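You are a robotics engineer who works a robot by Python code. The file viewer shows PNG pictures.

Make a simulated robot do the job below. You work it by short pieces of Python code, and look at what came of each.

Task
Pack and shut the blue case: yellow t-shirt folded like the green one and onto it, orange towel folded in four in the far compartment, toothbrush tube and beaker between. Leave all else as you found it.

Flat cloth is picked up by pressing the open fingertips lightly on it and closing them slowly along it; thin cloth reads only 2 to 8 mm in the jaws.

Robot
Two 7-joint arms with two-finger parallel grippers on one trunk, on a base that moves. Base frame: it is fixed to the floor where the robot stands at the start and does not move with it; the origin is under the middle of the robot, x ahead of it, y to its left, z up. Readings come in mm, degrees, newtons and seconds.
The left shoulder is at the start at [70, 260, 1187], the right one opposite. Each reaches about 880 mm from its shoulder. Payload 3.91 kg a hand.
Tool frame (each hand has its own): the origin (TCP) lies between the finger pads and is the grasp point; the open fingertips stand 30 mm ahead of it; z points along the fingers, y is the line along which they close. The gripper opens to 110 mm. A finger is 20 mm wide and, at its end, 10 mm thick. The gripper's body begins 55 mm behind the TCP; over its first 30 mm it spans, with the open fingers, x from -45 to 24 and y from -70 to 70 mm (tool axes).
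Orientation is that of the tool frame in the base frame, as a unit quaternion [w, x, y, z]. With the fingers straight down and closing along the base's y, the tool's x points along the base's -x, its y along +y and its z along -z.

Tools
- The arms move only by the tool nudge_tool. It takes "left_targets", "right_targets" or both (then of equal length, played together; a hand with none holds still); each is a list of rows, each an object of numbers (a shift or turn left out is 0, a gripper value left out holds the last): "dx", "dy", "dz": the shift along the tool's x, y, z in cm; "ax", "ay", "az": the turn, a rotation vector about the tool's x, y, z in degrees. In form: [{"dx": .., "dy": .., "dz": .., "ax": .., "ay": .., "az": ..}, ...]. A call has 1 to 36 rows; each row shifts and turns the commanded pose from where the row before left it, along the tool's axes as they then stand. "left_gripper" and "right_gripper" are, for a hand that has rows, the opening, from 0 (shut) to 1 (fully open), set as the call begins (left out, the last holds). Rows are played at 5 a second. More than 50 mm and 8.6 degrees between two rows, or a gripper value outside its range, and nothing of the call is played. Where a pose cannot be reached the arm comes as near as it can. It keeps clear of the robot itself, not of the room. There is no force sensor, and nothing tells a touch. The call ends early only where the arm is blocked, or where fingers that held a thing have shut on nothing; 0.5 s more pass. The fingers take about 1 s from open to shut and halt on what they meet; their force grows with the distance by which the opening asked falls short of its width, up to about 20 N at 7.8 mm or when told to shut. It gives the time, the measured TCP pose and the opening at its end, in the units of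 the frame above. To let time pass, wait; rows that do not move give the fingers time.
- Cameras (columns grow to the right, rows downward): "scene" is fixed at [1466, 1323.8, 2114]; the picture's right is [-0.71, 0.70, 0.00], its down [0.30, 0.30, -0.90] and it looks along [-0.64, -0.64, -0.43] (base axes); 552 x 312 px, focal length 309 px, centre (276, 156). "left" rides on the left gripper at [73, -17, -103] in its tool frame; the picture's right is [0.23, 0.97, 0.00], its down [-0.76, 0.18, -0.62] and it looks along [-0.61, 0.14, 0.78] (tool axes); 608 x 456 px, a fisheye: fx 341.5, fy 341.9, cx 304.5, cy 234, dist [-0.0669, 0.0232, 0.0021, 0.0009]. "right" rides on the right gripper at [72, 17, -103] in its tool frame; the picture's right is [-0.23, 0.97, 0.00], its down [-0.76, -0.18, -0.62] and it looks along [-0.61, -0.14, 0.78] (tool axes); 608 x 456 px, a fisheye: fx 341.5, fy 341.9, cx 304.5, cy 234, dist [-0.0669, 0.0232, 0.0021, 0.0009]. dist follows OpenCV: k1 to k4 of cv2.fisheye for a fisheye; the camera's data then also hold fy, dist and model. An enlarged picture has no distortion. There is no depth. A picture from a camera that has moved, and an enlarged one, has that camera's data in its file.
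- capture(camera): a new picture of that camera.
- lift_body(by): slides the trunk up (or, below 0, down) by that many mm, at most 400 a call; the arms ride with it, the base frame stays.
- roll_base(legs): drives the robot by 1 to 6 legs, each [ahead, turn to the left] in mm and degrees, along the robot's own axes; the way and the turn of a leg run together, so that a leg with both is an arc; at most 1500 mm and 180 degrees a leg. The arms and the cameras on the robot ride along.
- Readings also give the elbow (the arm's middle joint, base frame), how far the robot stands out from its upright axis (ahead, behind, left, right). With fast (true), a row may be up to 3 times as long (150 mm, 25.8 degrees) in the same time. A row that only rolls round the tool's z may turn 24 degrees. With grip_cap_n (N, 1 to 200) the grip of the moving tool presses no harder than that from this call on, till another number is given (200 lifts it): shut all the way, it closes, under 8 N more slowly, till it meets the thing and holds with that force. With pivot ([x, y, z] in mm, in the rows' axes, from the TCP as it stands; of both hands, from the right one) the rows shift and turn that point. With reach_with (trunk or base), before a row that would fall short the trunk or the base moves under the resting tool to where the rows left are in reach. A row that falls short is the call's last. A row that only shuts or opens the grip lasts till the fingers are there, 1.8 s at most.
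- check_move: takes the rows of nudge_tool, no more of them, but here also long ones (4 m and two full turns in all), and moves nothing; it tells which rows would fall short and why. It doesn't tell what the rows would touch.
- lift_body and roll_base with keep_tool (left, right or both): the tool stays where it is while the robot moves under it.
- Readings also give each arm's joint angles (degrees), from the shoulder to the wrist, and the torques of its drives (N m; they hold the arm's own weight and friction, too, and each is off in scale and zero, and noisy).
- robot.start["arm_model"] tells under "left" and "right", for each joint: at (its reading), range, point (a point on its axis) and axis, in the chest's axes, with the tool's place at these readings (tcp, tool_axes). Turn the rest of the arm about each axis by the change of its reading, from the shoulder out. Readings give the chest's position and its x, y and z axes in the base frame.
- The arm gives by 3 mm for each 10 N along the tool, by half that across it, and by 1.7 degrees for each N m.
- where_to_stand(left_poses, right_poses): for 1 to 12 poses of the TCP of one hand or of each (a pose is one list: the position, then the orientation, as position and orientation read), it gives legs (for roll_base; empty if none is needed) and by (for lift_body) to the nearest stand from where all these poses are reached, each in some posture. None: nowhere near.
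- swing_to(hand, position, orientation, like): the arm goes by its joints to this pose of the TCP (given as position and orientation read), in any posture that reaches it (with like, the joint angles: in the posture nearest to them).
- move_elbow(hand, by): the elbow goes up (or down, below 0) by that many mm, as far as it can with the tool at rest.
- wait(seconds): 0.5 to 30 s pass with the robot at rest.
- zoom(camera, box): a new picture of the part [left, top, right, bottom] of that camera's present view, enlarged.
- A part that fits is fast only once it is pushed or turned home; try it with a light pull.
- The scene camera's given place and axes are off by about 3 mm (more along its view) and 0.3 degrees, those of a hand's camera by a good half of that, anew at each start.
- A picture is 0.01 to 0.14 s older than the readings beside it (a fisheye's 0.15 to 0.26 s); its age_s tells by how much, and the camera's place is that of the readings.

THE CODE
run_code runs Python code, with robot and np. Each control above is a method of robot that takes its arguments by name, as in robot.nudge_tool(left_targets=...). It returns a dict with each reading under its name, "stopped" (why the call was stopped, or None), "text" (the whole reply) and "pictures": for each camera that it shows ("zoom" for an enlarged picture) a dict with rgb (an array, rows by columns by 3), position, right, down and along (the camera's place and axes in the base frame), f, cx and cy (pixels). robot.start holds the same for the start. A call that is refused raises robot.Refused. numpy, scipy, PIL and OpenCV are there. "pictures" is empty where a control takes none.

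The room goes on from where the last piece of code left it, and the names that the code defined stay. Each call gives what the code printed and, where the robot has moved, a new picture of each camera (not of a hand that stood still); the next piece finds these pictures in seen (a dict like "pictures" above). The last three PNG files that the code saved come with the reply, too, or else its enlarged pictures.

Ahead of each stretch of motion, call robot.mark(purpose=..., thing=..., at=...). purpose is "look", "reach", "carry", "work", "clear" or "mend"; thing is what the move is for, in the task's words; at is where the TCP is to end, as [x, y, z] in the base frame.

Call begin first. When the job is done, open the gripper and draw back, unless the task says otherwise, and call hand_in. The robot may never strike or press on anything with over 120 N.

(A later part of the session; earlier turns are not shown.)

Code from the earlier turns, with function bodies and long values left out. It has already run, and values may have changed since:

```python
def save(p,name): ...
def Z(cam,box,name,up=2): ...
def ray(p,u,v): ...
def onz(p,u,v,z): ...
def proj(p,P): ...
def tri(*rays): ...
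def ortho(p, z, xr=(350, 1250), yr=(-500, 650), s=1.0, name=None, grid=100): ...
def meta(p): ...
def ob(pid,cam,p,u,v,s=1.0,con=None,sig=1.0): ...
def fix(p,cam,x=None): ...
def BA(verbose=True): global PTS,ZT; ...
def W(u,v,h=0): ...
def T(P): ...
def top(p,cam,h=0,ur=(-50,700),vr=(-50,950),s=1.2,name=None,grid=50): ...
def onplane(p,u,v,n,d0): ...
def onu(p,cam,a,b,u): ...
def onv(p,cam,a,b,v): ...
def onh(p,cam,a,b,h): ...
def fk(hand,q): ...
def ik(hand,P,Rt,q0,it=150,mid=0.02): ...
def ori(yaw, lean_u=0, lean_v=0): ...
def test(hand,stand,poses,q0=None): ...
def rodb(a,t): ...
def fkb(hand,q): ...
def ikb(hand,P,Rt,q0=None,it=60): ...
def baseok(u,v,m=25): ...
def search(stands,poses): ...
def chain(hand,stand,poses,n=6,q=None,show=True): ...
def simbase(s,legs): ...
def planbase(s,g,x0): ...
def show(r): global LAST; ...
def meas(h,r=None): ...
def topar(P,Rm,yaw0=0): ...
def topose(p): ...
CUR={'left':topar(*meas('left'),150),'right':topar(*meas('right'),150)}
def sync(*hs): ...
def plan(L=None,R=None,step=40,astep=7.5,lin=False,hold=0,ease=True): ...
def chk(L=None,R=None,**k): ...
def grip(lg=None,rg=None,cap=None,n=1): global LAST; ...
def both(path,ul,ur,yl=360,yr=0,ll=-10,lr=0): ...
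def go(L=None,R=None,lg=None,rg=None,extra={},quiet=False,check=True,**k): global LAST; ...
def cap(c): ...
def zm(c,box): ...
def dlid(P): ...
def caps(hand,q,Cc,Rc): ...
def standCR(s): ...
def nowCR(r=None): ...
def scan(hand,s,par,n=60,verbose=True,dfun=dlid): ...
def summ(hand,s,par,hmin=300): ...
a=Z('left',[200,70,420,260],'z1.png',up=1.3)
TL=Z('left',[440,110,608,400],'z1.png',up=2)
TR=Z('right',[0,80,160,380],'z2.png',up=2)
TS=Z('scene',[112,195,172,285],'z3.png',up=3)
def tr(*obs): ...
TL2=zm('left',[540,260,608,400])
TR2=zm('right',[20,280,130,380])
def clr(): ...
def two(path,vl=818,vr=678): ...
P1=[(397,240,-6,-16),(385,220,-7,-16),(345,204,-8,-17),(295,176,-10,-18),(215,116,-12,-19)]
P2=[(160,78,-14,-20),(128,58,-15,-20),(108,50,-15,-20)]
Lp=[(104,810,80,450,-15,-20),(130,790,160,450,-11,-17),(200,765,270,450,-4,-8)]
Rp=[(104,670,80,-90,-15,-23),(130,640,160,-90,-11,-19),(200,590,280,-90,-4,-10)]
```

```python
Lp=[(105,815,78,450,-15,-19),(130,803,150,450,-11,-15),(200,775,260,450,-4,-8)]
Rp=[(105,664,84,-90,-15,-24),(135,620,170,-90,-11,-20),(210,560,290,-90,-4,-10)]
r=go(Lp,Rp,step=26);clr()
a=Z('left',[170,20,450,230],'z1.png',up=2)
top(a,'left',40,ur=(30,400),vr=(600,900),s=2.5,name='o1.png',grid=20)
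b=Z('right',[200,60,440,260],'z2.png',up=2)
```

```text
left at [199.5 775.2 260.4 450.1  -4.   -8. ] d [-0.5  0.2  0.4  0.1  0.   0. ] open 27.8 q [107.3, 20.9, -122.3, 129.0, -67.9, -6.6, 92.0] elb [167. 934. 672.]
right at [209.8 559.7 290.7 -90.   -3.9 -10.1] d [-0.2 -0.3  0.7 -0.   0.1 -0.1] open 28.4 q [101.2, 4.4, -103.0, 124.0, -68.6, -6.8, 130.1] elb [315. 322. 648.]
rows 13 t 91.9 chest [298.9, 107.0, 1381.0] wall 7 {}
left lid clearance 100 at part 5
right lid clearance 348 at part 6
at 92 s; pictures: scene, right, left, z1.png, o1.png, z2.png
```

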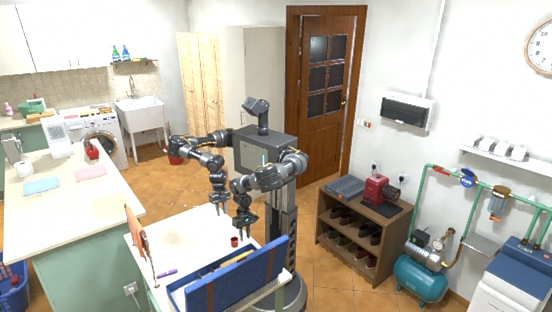

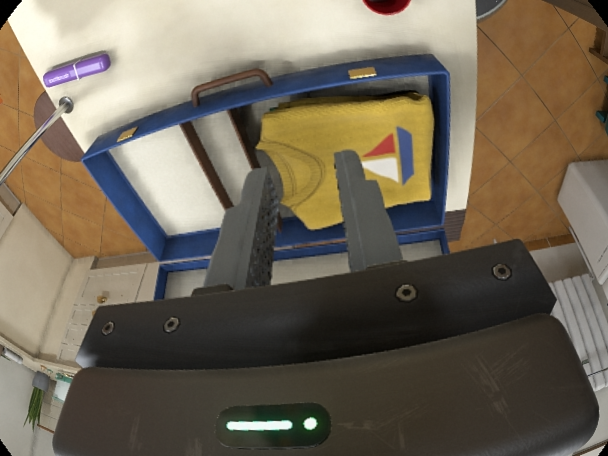

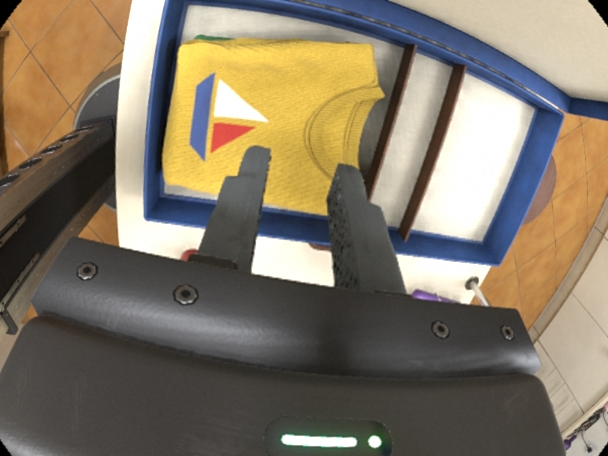

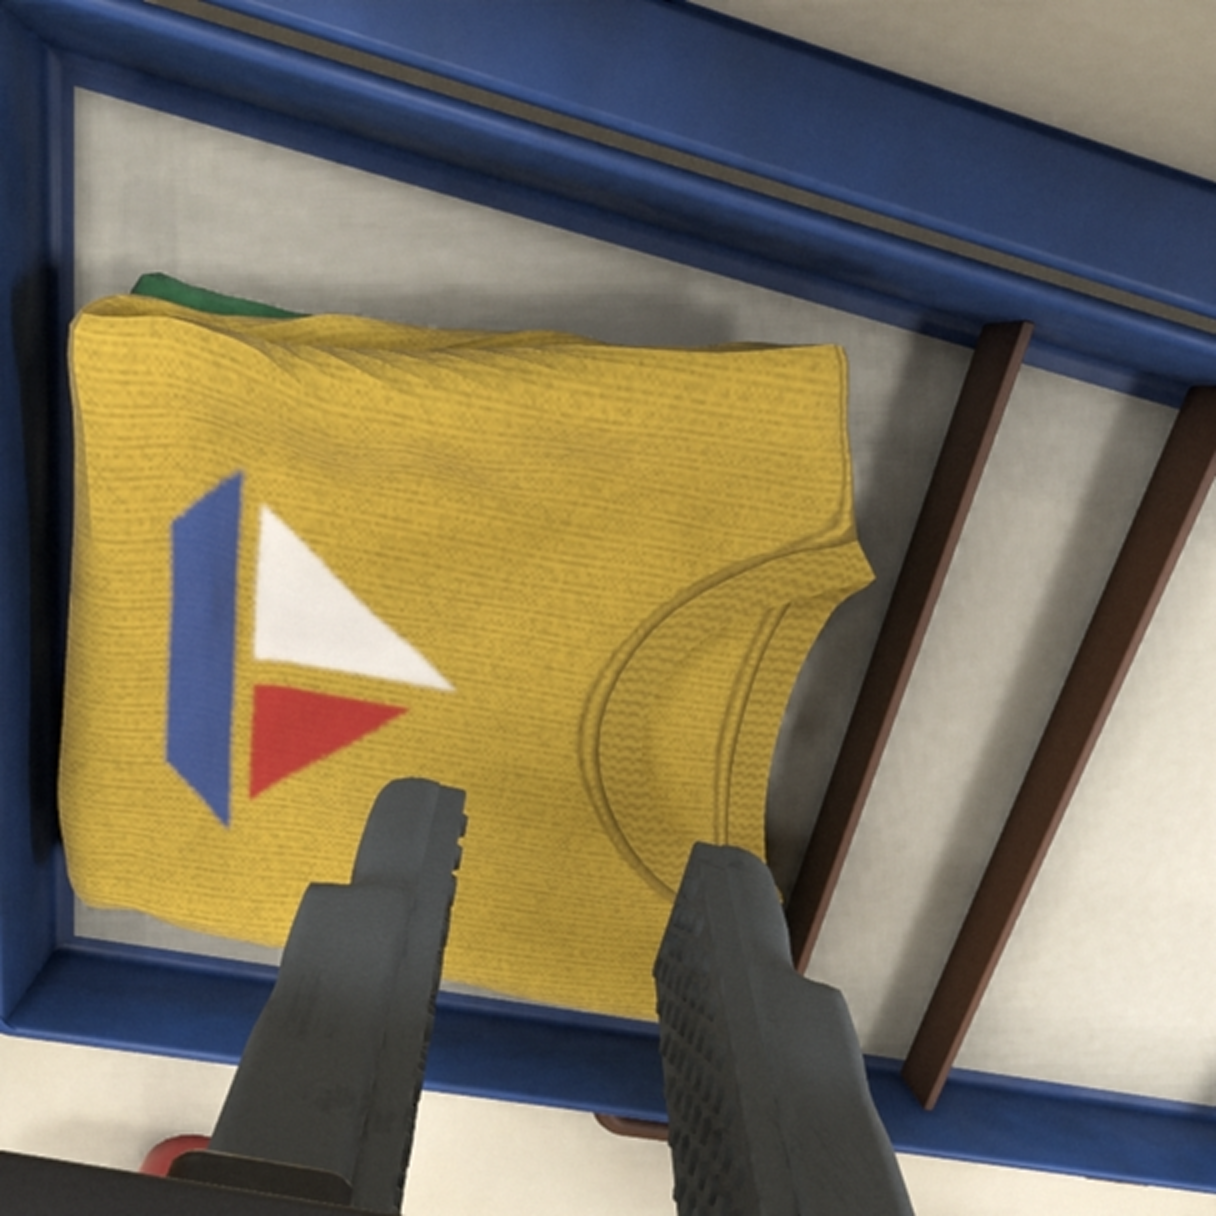

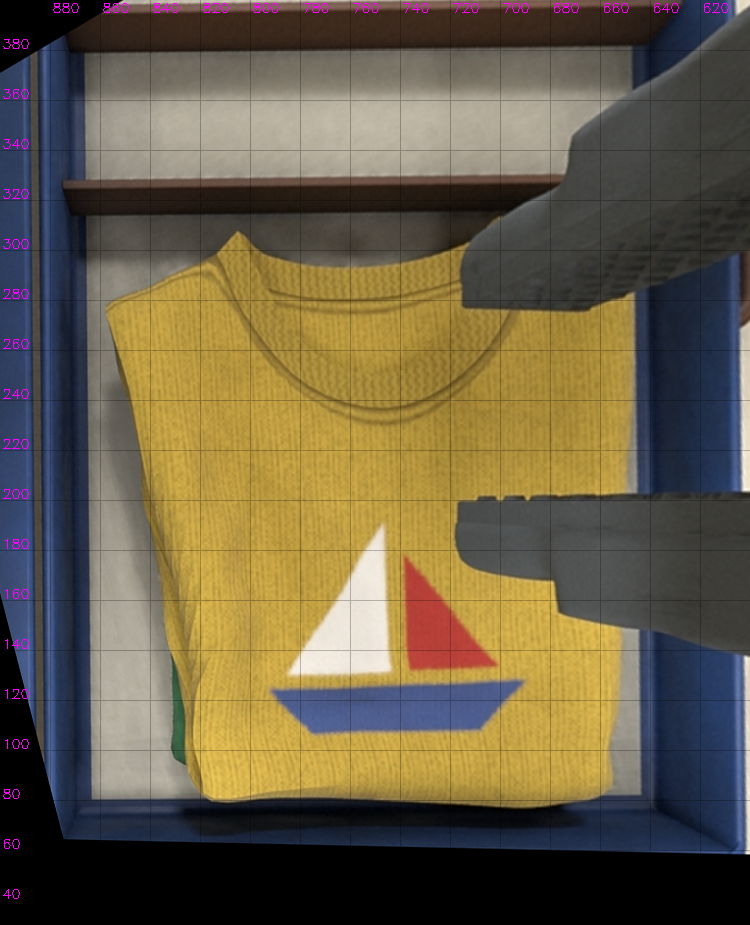

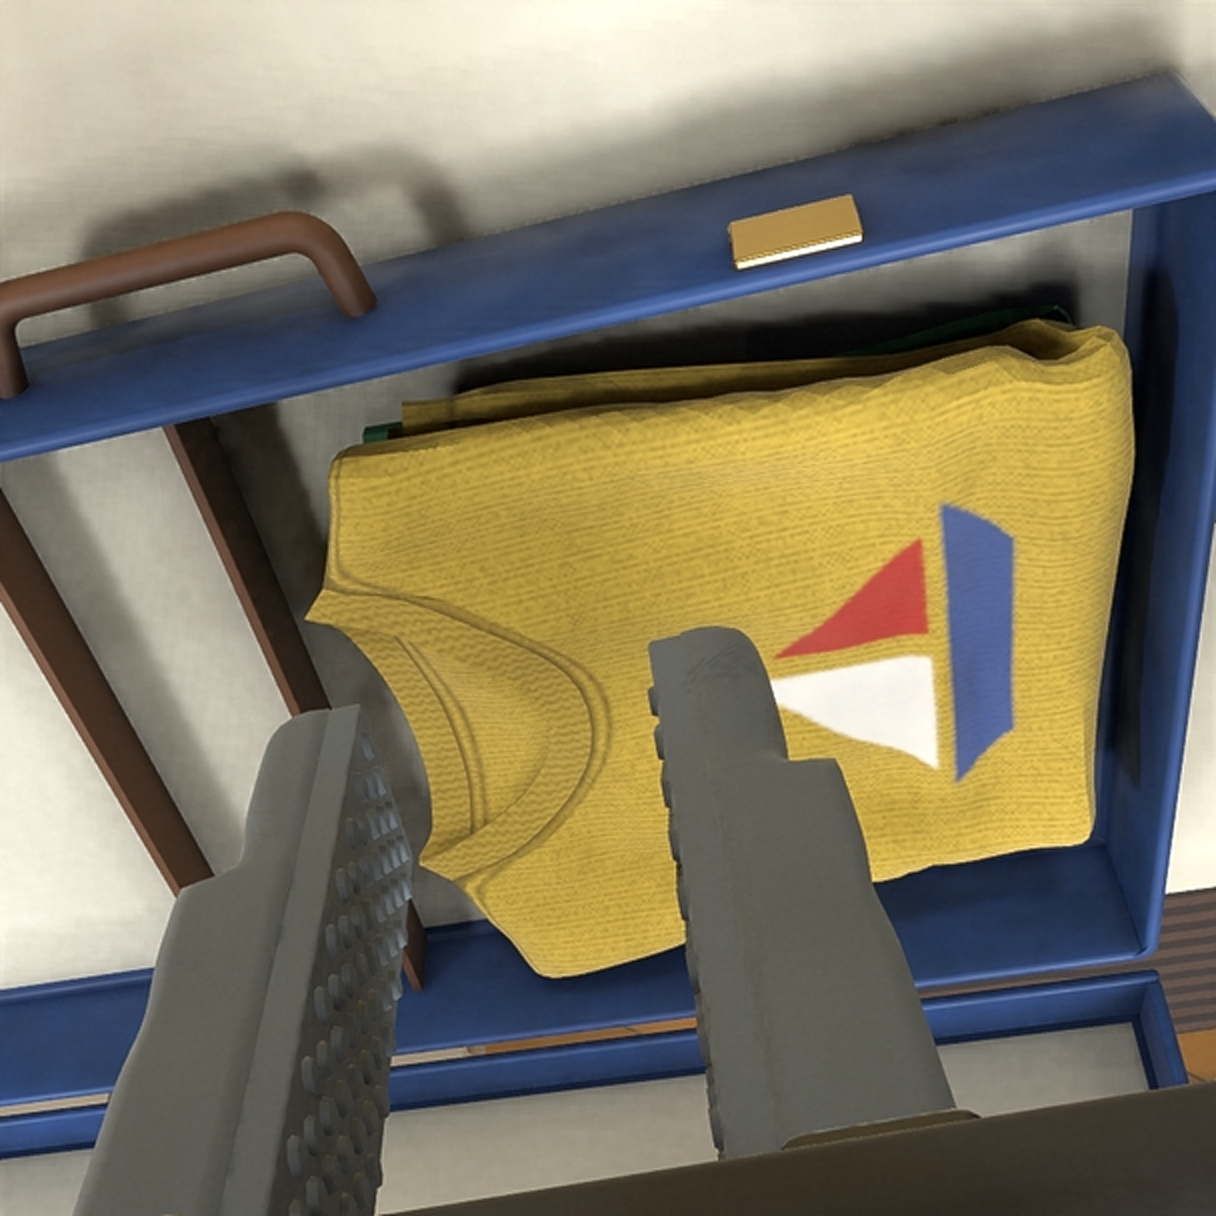

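```python
print('L shoulder',tr(('left',a,843,347,2),('right',b,545,975,2)))
print('L collar',tr(('left',a,875,577,2),('right',b,419,862,2)))
print('hull L',tr(('left',a,242,471,2),('right',b,957,782,2)),'hull R',tr(('left',a,229,828,2),('right',b,941,503,2)))
print('hull bottom L',tr(('left',a,172,522,2),('right',b,1013,728,2)),'red tip',tr(('left',a,408,709,2),('right',b,776,658,2)))
print('fold L',tr(('left',a,74,325,2),('right',b,1090,838,2)),'fold R',tr(('left',a,78,895,2),('right',b,1118,335,2)))
for h in(30,40,50): print(h,'R shoulder',onh(b,'right',338/2,452/2,h),'R collar',onh(b,'right',305/2,617/2,h),'hem R',onh(b,'right',402/2,402/2,h-15))
YA,YB=a,b
c=Z('right',[240,80,340,150],'z1.png',up=1.6)
c=Z('left',[280,25,400,110],'z2.png',up=1.6)
```

```text
L shoulder (array([276.7, 856.9,  50.1]), [1.8, 1.8])
L collar (array([311.4, 805. ,  35.2]), [1.8, 1.8])
hull L (array([127.4, 793.1,  50.4]), [1.7, 1.7]) hull R (array([130.7, 693.3,  48.1]), [1.3, 1.3])
hull bottom L (array([110. , 776.4,  48.1]), [1.7, 1.7]) red tip (array([179.2, 738.9,  42.2]), [1.3, 1.3])
fold L (array([ 88. , 816.4,  60.9]), [1.6, 1.6]) fold R (array([ 85.6, 659.5,  42.1]), [1.6, 1.6])
30 R shoulder [292.46 653.03  30.  ] R collar [320.03 702.65  30.  ] hem R [274.09 650.04  15.  ]
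40 R shoulder [289.61 648.05  40.  ] R collar [316.46 696.36  40.  ] hem R [271.82 645.32  25.  ]
50 R shoulder [286.76 643.07  50.  ] R collar [312.89 690.07  50.  ] hem R [269.55 640.61  35.  ]
at 92 s; pictures: z1.png, z2.png
```

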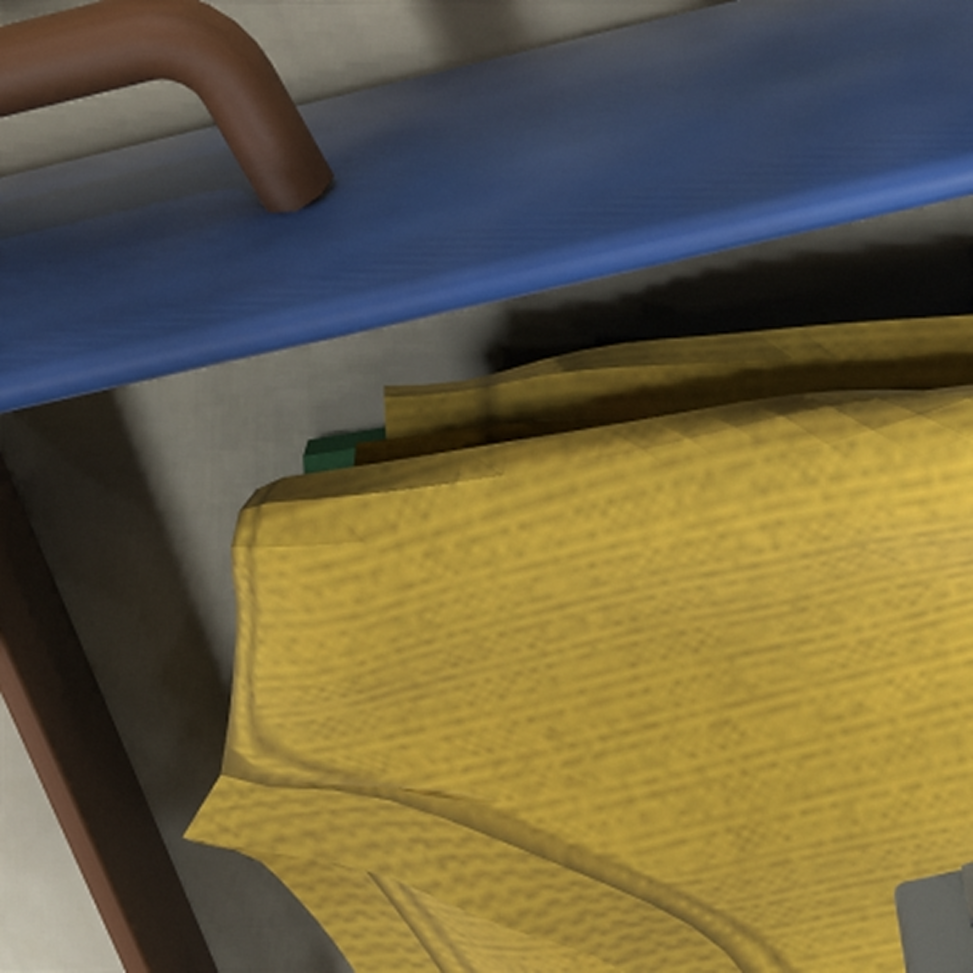

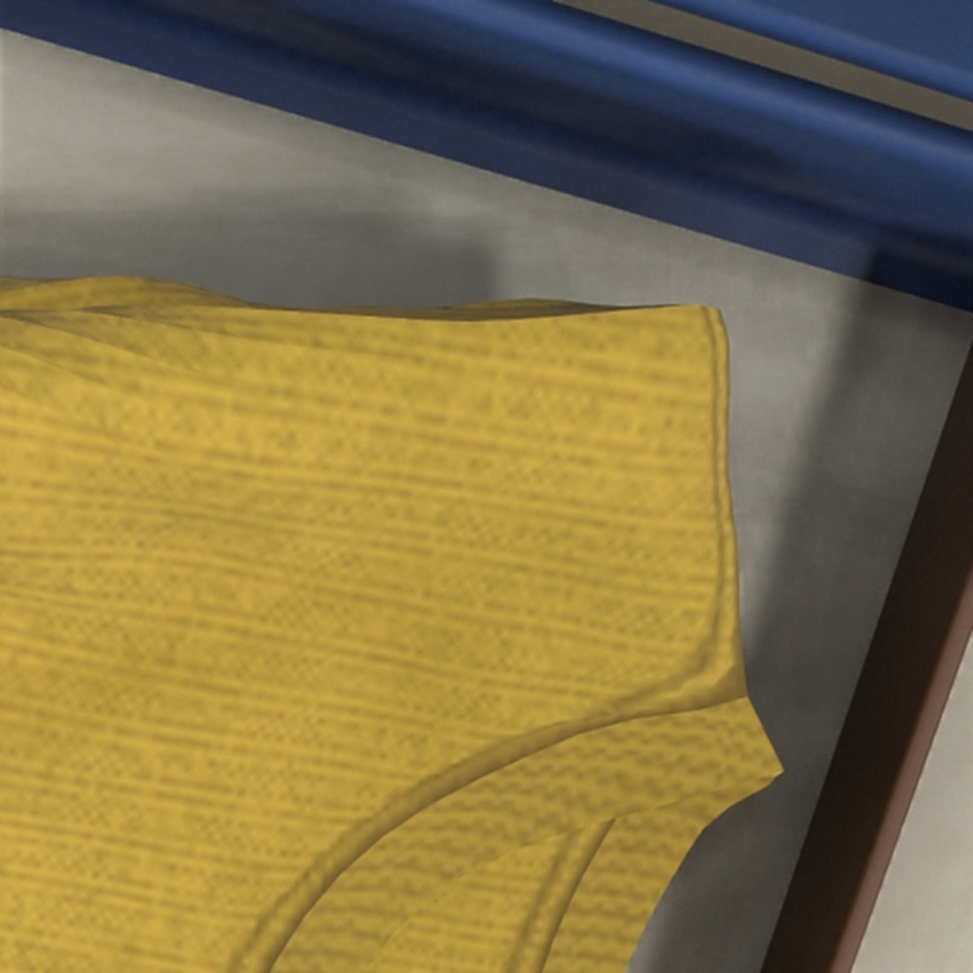

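```python
st=[(u,490,hd,cz) for u in(-70,-45) for hd in(-12,-6,0) for cz in(1381,)]
ps=[('left',605,440,308,(90,0,0)),('right',605,232,308,(-90,0,0)),('left',560,440,520,(90,-15,0)),('right',560,232,520,(-90,-15,0)),
    ('left',230,460,10,(90,-10,0)),('right',230,250,10,(-90,-10,0)),('left',430,350,0,(0,0,0)),('right',250,350,0,(0,0,0))]
o=search(st,ps)
for s_,x in zip(st,o): print(s_,x.round(0))
```

```text
(-70, 490, -12, 1381) [  14. -102.   14.   15.   10.   20.    1.   17.]
(-70, 490, -6, 1381) [ -43.    8.   14.   14.   10.   21. -114.   17.]
(-70, 490, 0, 1381) [-141.   11.    4.   12.    9.   22. -175.   18.]
(-45, 490, -12, 1381) [14.  7. 15. 15. 17. 20. 10. 17.]
(-45, 490, -6, 1381) [ 6. 12. 15. 14. 17. 20.  4. 17.]
(-45, 490, 0, 1381) [-38.  13.   7.  12.  18.  22. -48.  17.]
at 92 s; pictures: none, as the robot has not moved
```

```python
robot.mark(purpose='reach',thing='orange towel',at=W(605,335,390).round(0).tolist())
r=robot.roll_base(legs=[[135,-20.5]]);show(r);sync();print(CUR,{a:b for a,b in r.items() if a not in robot.start})
```

```text
left tip [415.8 625.9 259.7] x [0.35 0.93 0.14] z [ 0.11  0.11 -0.99] open 27.8 q [107.2, 20.8, -122.3, 129.1, -68.0, -6.7, 91.8] elbow [440. 787. 672.]
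right tip [348.6 421.4 289.8] x [-0.35 -0.92 -0.17] z [ 0.12  0.14 -0.98] open 28.4 q [101.2, 4.3, -103.0, 124.1, -68.7, -6.9, 130.2] elbow [361. 163. 648.]
t 93.9 stopped None base [-36. 488.] -9.1 chest [436.6, 91.6, 1381.0]
{'left': array([415.82, 625.9 , 259.67, 428.88,  -6.56,  -6.14]), 'right': array([ 348.65,  421.4 ,  289.82, -110.9 ,   -7.18,   -7.96])} {}
at 94 s; pictures: scene, right, left
```

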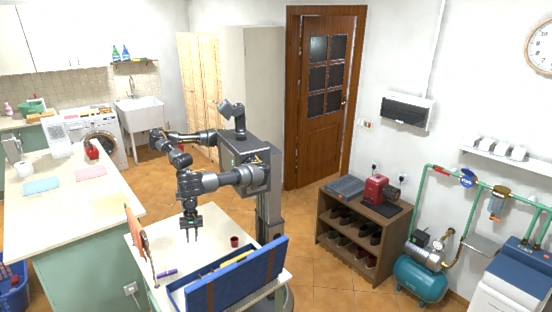

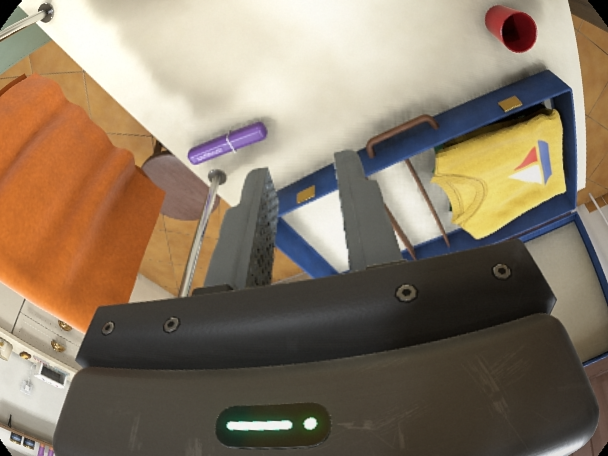

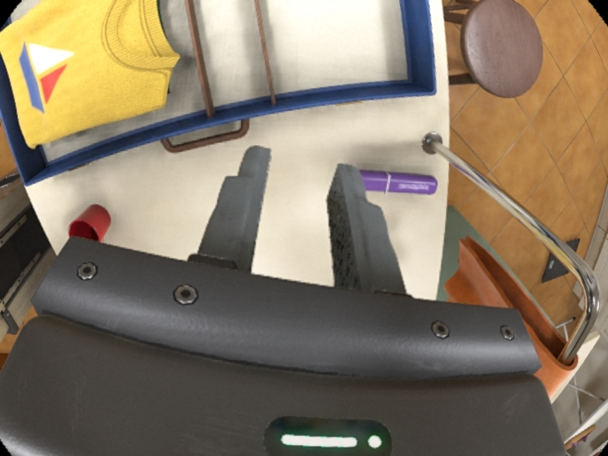

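```python
S5=dict(seen)
TL3=Z('left',[440,225,608,400],'z1.png',up=2)
TR3=Z('right',[0,60,180,345],'z2.png',up=2)
TB=Z('right',[175,105,285,195],'z3.png',up=1.5)
TB2=zm('left',[350,125,460,205]);BK=zm('right',[470,0,550,70])
```

```text
at 94 s; pictures: z1.png, z2.png, z3.png
```

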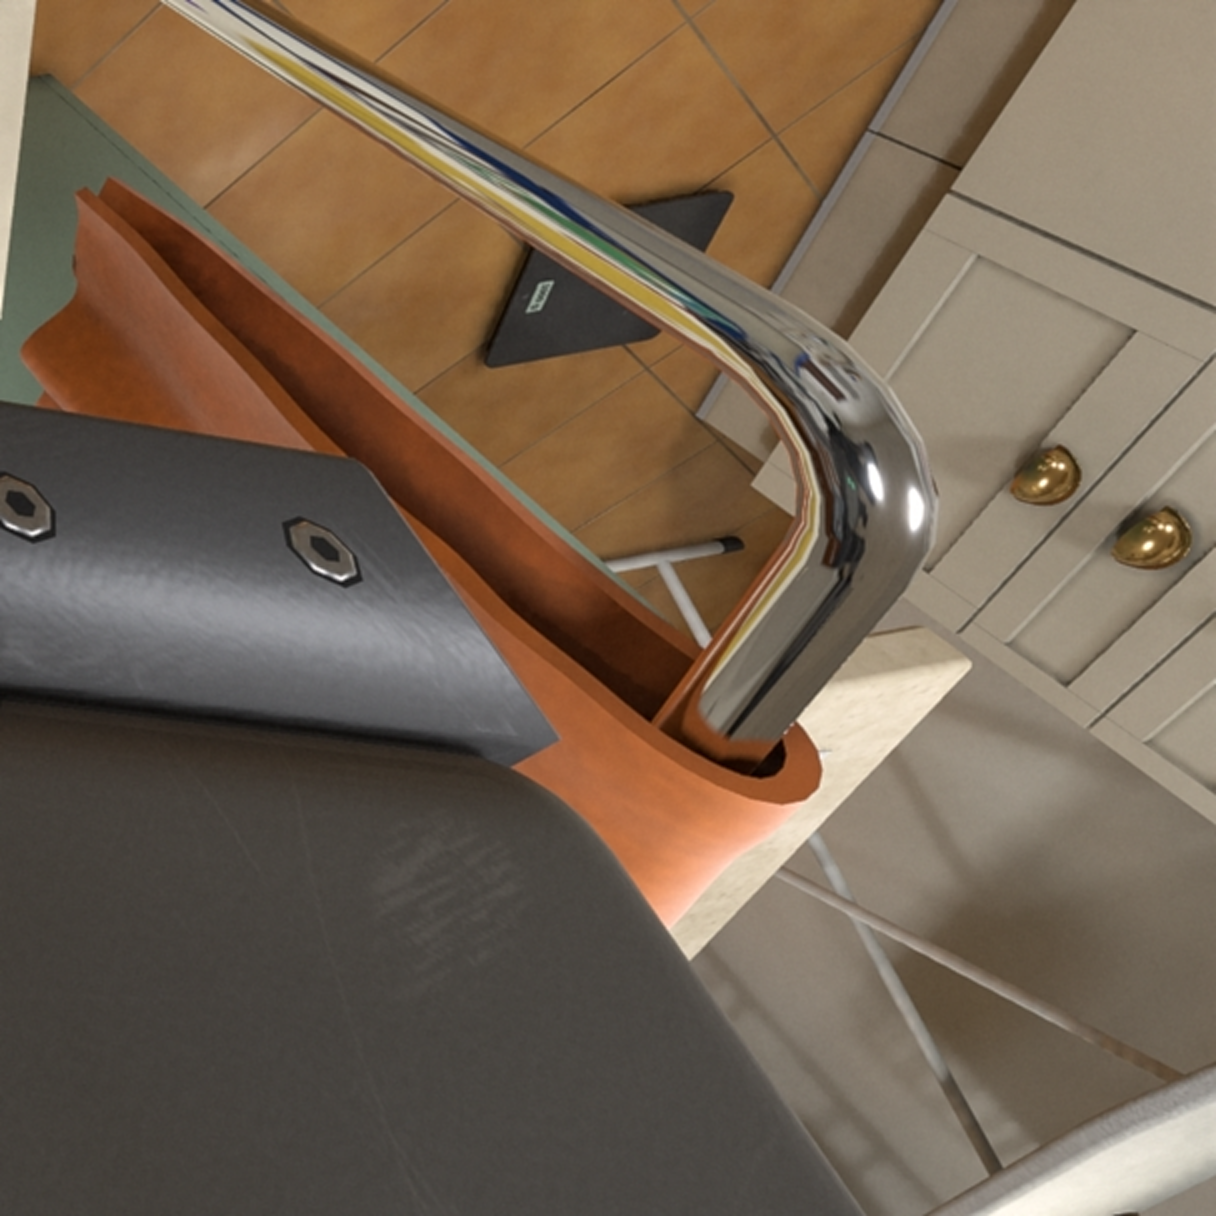

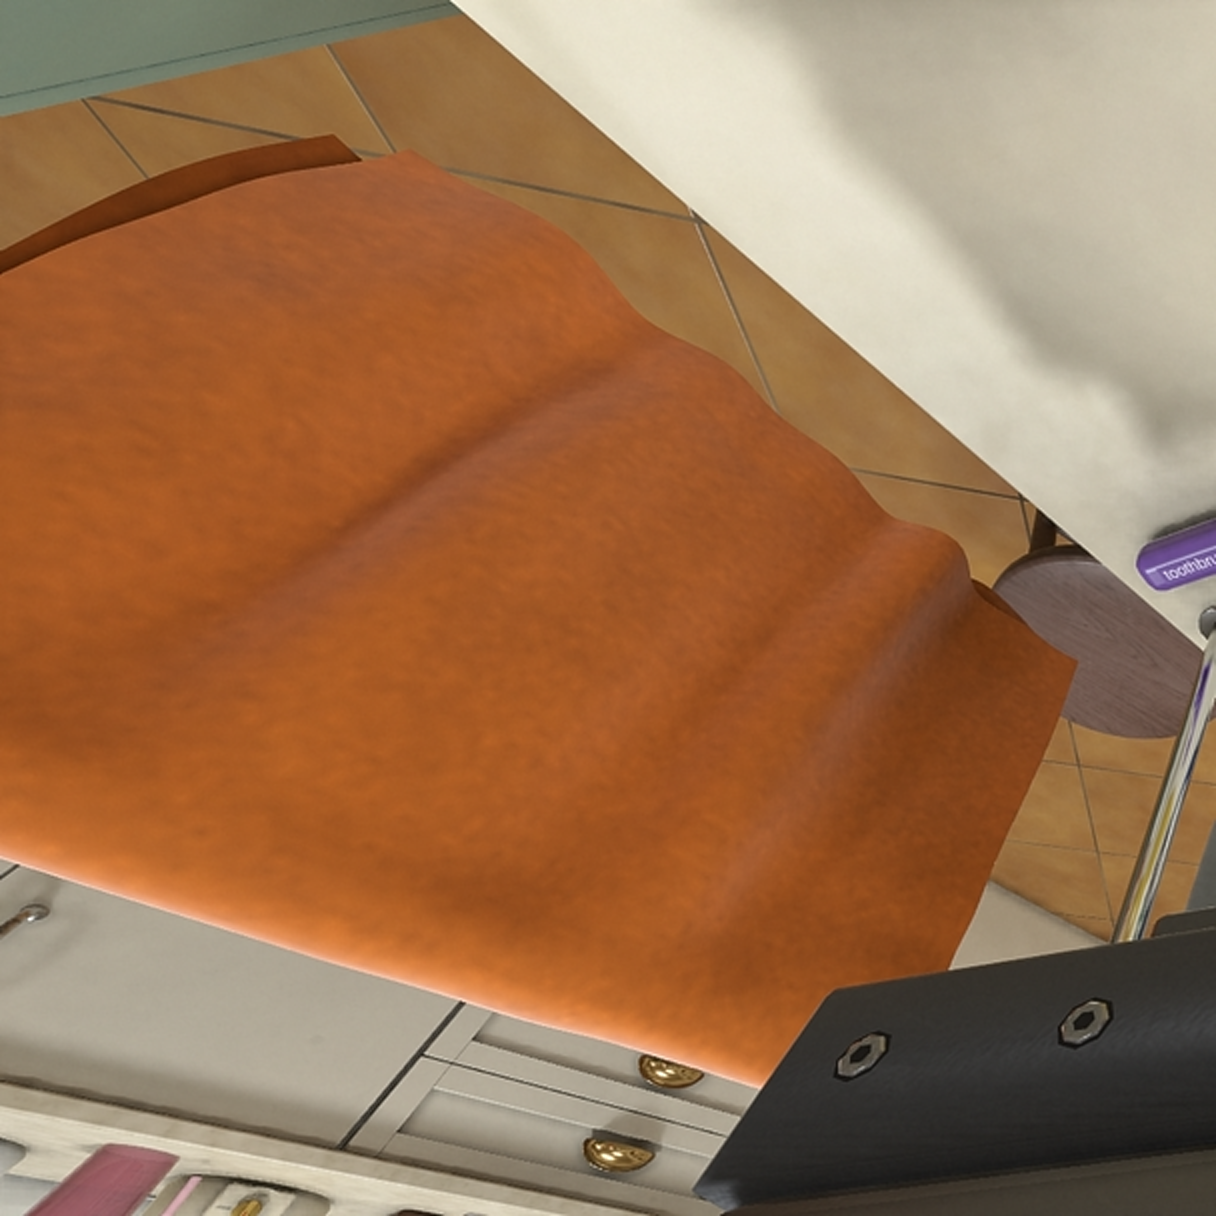

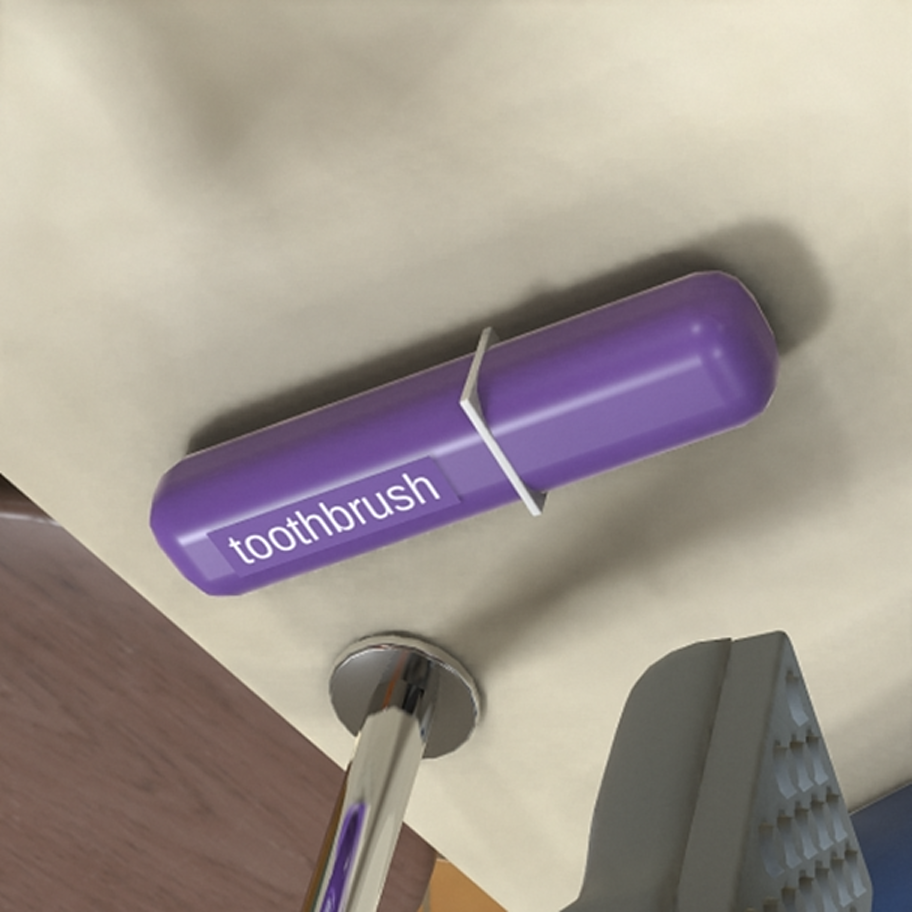

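```python
print('near L',tr(('left',TL,521,195,2),('right',TR,979,653,2),('left',TL3,78,192,2),('right',TR3,1077,660,2)))
print('far L',tr(('left',TL3,108,178,2),('scene',TS,877,710,3)))
print('near R',tr(('right',TR,532,199,2),('right',TR3,408,149,2),('left',TL,207,650,2)))
print('far R',tr(('right',TR,458,173,2),('right',TR3,335,135,2),('left',TL,215,677,2)))
print('top L',tr(('left',TL3,812,790,2),('left',TL2,588,190,1),('right',TR2,287,332,1),('scene',TS,830,362,3)))
print('top R scene',onu(TS,'scene',683/3,125/3,603))
print('foot',onh(TB,'right',405/1.5,697/1.5,3))
for px in [(700,705),(800,700),(925,585),(795,520)]: print('bar',px,onu(TL3,'left',px[0]/2,px[1]/2,603))
for px in [(200,925),(400,985),(700,1068)]: print('top edge',onu(TR3,'right',px[0]/2,px[1]/2,603))
for px in [(650,1048),(900,905),(1200,708)]: print('top edge',onu(TL,'left',px[0]/2,px[1]/2,603))
top(TB,'right',14,ur=(460,640),vr=(440,580),s=4,name='o1.png',grid=10)
top(TB2,'left',14,ur=(460,640),vr=(440,580),s=4,name='o2.png',grid=10)
save(BK,'z1.png')
```

```text
near L (array([589.4, 460.5, 114.8]), [1.1, 1.1, 0.2, 2.0])
far L (array([612.7, 448.5,  95.5]), [0.7, 0.7])
near R (array([598.5, 219.6, 105.3]), [0.3, 1.1, 0.8])
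far R (array([607.8, 207.2, 110.4]), [0.2, 0.4, 0.5])
top L (array([603.9, 467.8, 322.3]), [3.0, 0.6, 1.0, 2.7])
top R scene [603.  218.4 322.3]
foot [603.42 535.73   3.  ]
bar (700, 705) [603.   469.23 304.89]
bar (800, 700) [603.   485.96 314.14]
bar (925, 585) [603.   519.19 316.35]
bar (795, 520) [603.   514.73 300.62]
top edge [603.   321.5  321.49]
top edge [603.   353.74 321.43]
top edge [603.   417.04 319.61]
top edge [603.   268.45 321.09]
top edge [603.   344.37 322.78]
top edge [603.   411.55 321.08]
at 94 s; pictures: o1.png, o2.png, z1.png
```

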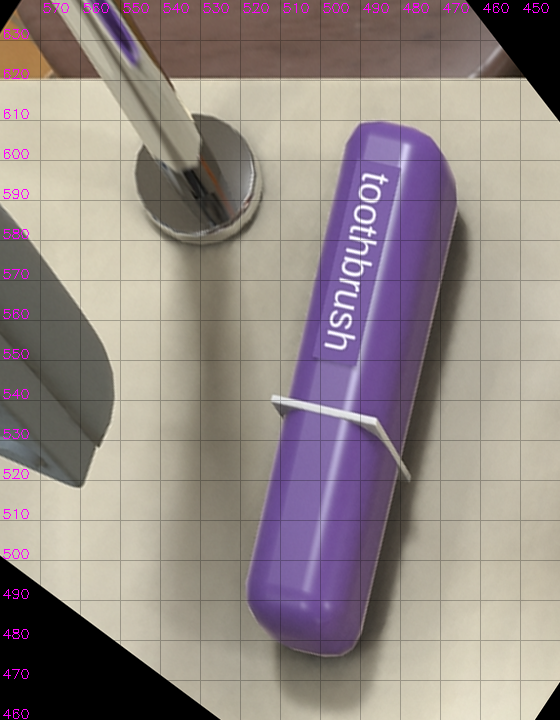

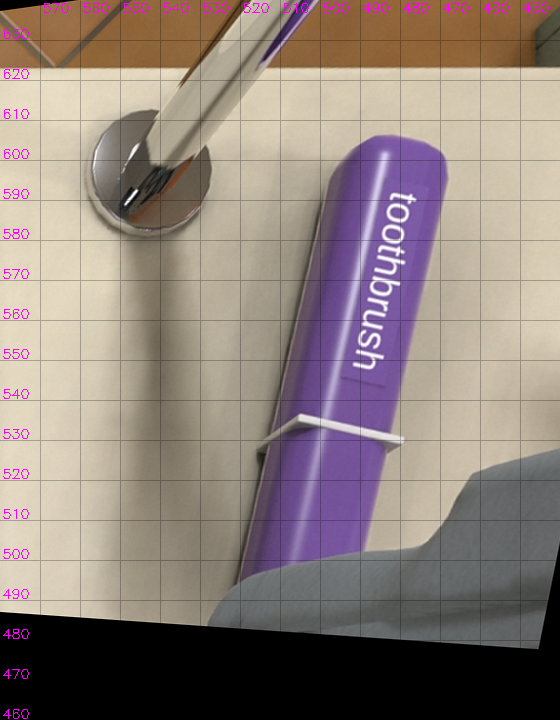

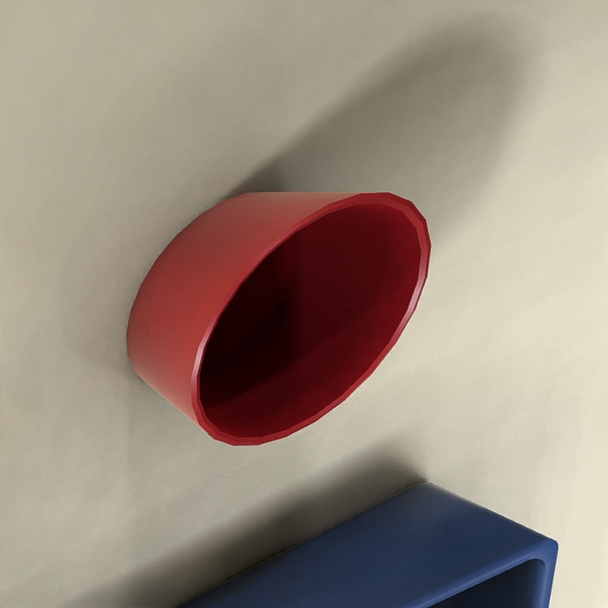

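```python
Lp=[(490,545,355,438,-5,-3),(575,462,385,448,-2,0),(603.5,446,350,450,0,0)]
Rp=[(455,335,365,-102,-5,-4),(572,255,387,-92,-2,0),(603.5,240,350,-90,0,0)]
r=go(Lp,Rp,lg=54,rg=54,step=34)
top(cap('left'),'left',315,ur=(540,670),vr=(360,560),s=4,name='o1.png',grid=10)
top(cap('right'),'right',315,ur=(540,670),vr=(130,330),s=4,name='o2.png',grid=10);
```

```text
left at [601.7 446.4 351.1 449.7  -0.2  -0. ] d [-1.8  0.4  1.1 -0.3 -0.2 -0. ] open 53.7 q [108.3, -5.6, -124.0, 55.4, -69.9, 35.0, 70.7] elb [421. 615. 682.]
right at [601.2 240.4 351.3 -90.1  -0.    0.2] d [-2.3  0.4  1.3 -0.1 -0.   0.2] open 54.3 q [107.8, -0.1, -130.1, 50.7, -69.0, 38.6, 42.5] elb [357. 187. 678.]
rows 12 t 97.1 chest [434.3, 92.7, 1381.3] wall 1 {}
at 97 s; pictures: scene, right, left, o1.png, o2.png
```

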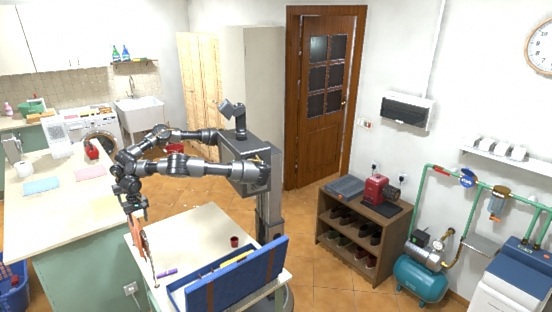

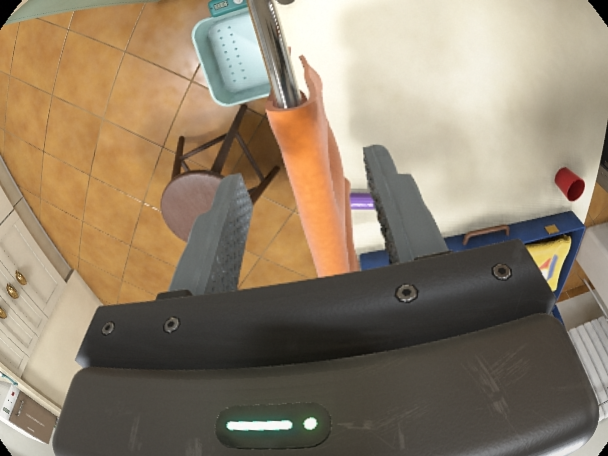

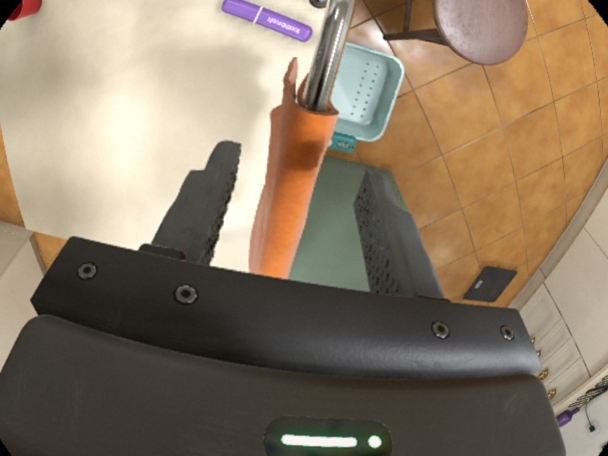

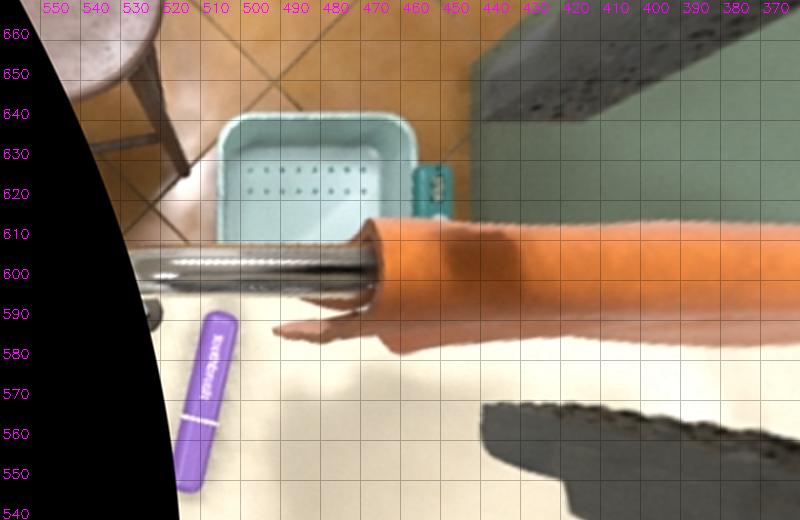

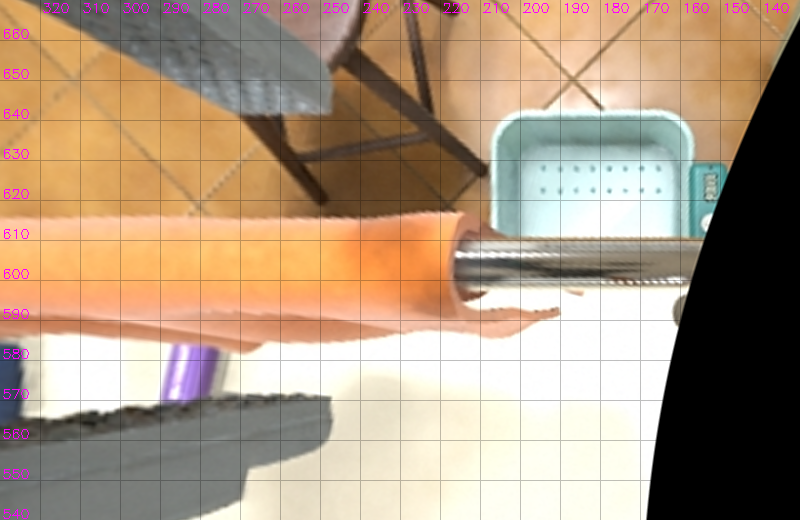

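```python
sync()
r=go([(603,445,301,450,0,0)],[(604.3,238,301,-90,0,0)],step=14)
robot.mark(purpose='carry',thing='orange towel',at=W(590,340,400).round(0).tolist())
r=grip(0,0,cap=5)
a=Z('left',[220,80,400,240],'z1.png',up=1);b=Z('right',[220,80,400,240],'z2.png',up=1)
```

```text
left at [603.5 445.4 301.  450.2  -0.   -0. ] d [ 0.5  0.4  0.   0.2 -0.  -0. ] open 53.7 q [103.1, -5.7, -124.1, 54.4, -67.4, 30.7, 71.8] elb [429. 614. 648.]
right at [605.4 238.6 300.7 -90.2  -0.    0.2] d [ 1.1  0.6 -0.3 -0.2 -0.   0.2] open 54.3 q [102.5, -0.2, -130.2, 48.8, -66.1, 35.2, 42.9] elb [365. 186. 644.]
rows 5 t 98.4 chest [435.3, 92.7, 1381.3] wall 1 {}
left d [ 0.6  0.4 -0.2  0.2 -0.2  0.2] open 20.8
right d [-0.2  0.9 -0.5 -0.1  0.3  0. ] open 20.2
t 101.4 None []
at 102 s; pictures: scene, right, left, z1.png, z2.png
```

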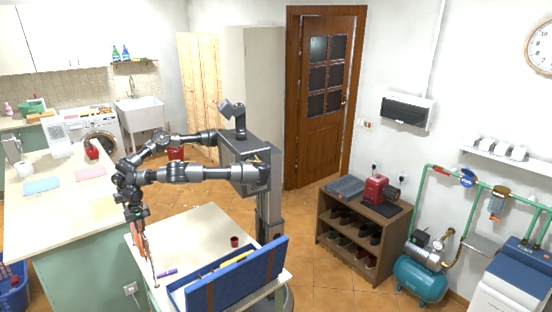

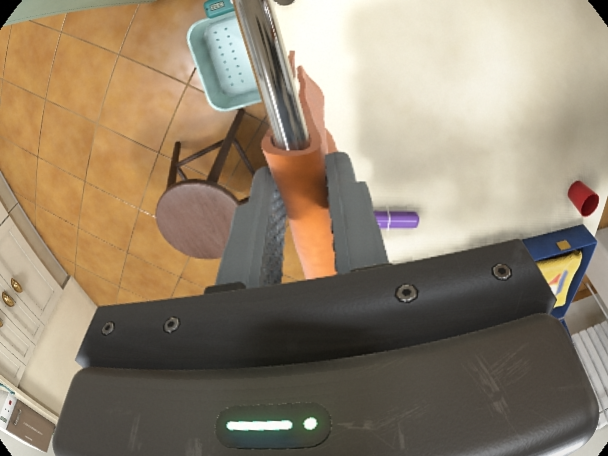

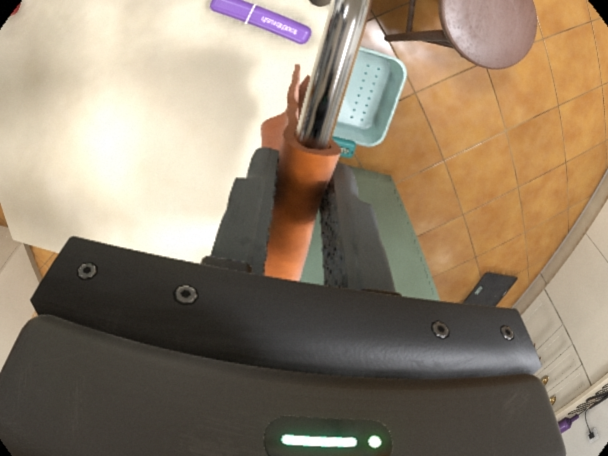

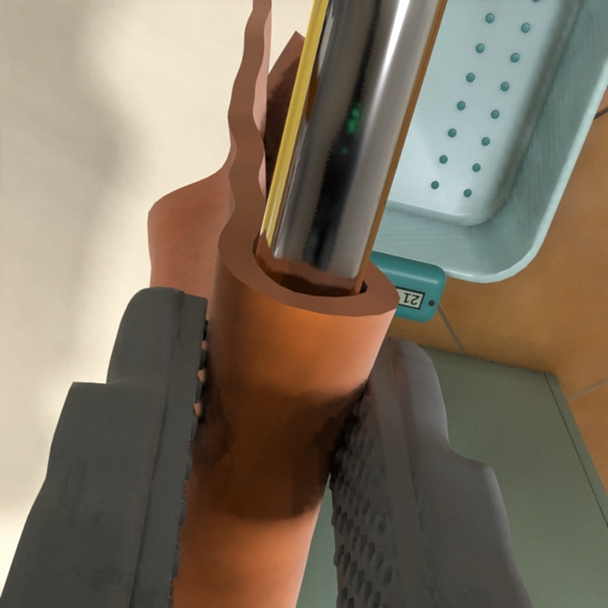

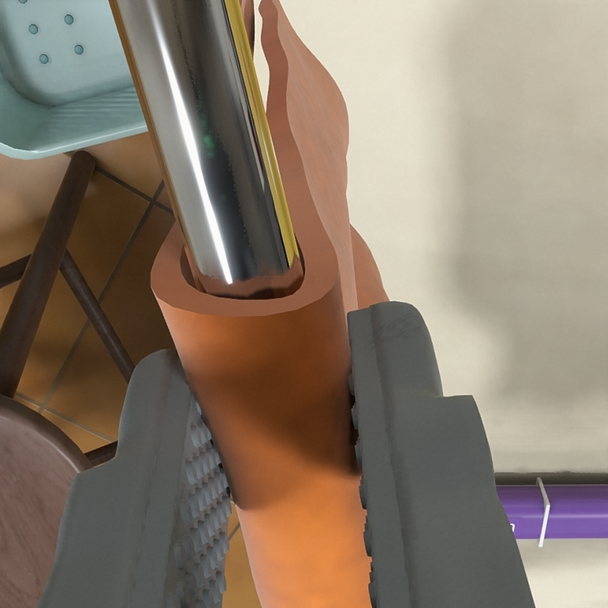

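```python
r=go([(603,445,321,450,0,0)],[(604.3,238,321,-90,0,0)],step=2.0,hold=1,lg=0,rg=0)
a=Z('left',[220,80,400,240],'z1.png',up=1);b=Z('right',[220,80,400,240],'z2.png',up=1)
```

```text
left at [602.7 445.7 321.7 450.2   0.1  -0.2] d [-0.3  0.7  0.7  0.2  0.1 -0.2] open 8.6 q [105.0, -6.0, -123.9, 54.0, -69.2, 32.5, 70.9] elb [426. 613. 660.]
right at [604.  238.5 320.8 -90.2   0.   -0.2] d [-0.3  0.5 -0.2 -0.2  0.  -0.2] open 13.0 q [104.4, 0.1, -129.7, 49.2, -67.5, 36.5, 42.3] elb [362. 186. 656.]
rows 12 t 104.5 chest [434.2, 92.9, 1381.3] wall 4 {}
at 105 s; pictures: scene, right, left, z1.png, z2.png
```

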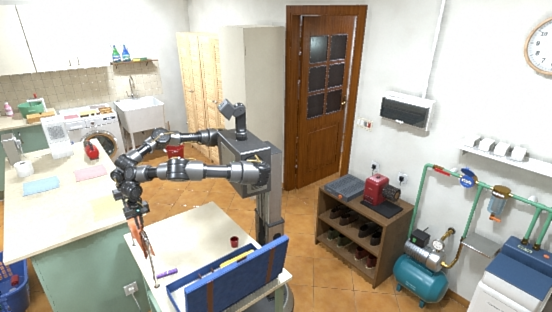

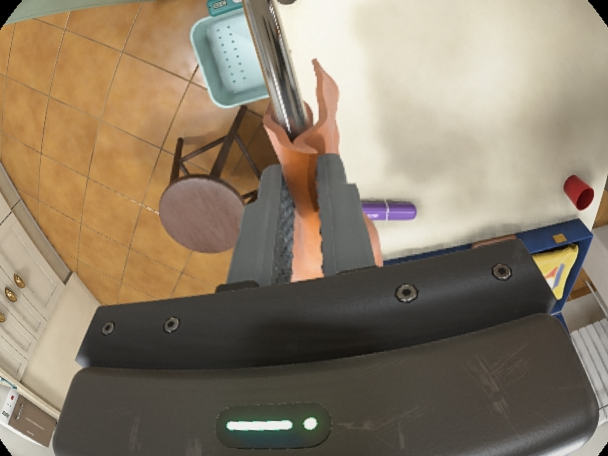

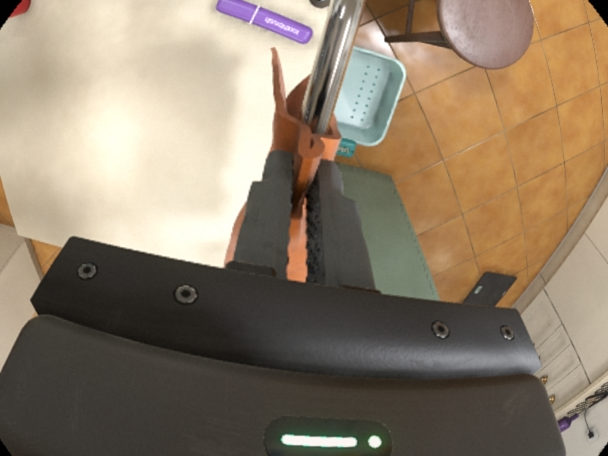

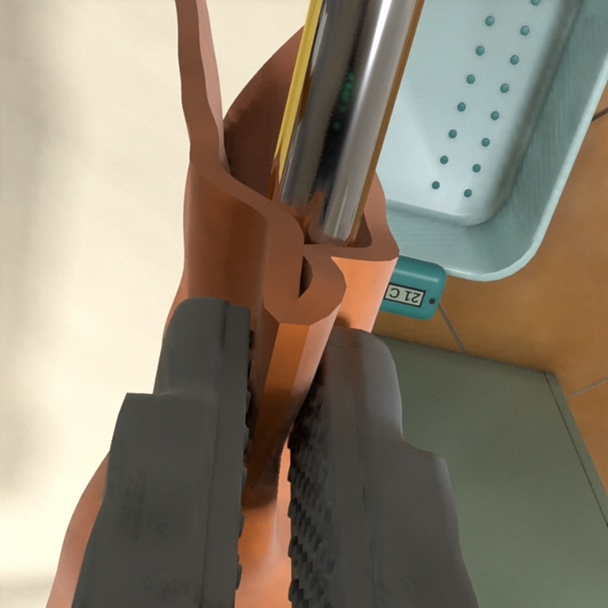

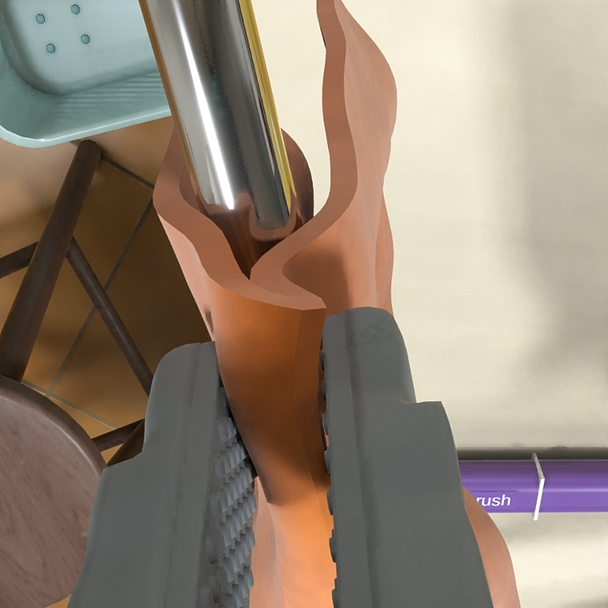

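```python
robot.mark(purpose='carry',thing='orange towel',at=W(480,341,560).round(0).tolist())
P=[(603,335,0),(596,430,-5),(565,505,-12),(490,535,-12)]
Lp=[(u,445.5,h,450,l,0) for u,h,l in P];Rp=[(u+1,237.5,h,-90,l,0) for u,h,l in P]
r=go(Lp,Rp,step=17,extra={'grip_cap_n':12},lg=0,rg=0)
c=Z('scene',[112,165,202,275],'z3.png',up=2.5)
```

```text
left at [490.  444.8 535.  450.2 -11.7  -0.1] d [-0.  -0.7  0.   0.2  0.3 -0.1] open 5.9 q [137.3, 1.6, -114.4, 92.6, -67.5, 34.7, 98.9] elb [335. 675. 850.]
right at [492.  237.  534.7 -90.1 -11.8  -0.4] d [ 1.  -0.5 -0.3 -0.1  0.2 -0.4] open 11.1 q [135.5, 19.4, -117.5, 96.3, -69.0, 30.5, 66.4] elb [239.  81. 832.]
rows 18 t 109.3 chest [434.9, 92.5, 1380.7] wall 8 {}
at 110 s; pictures: scene, right, left, z3.png
```

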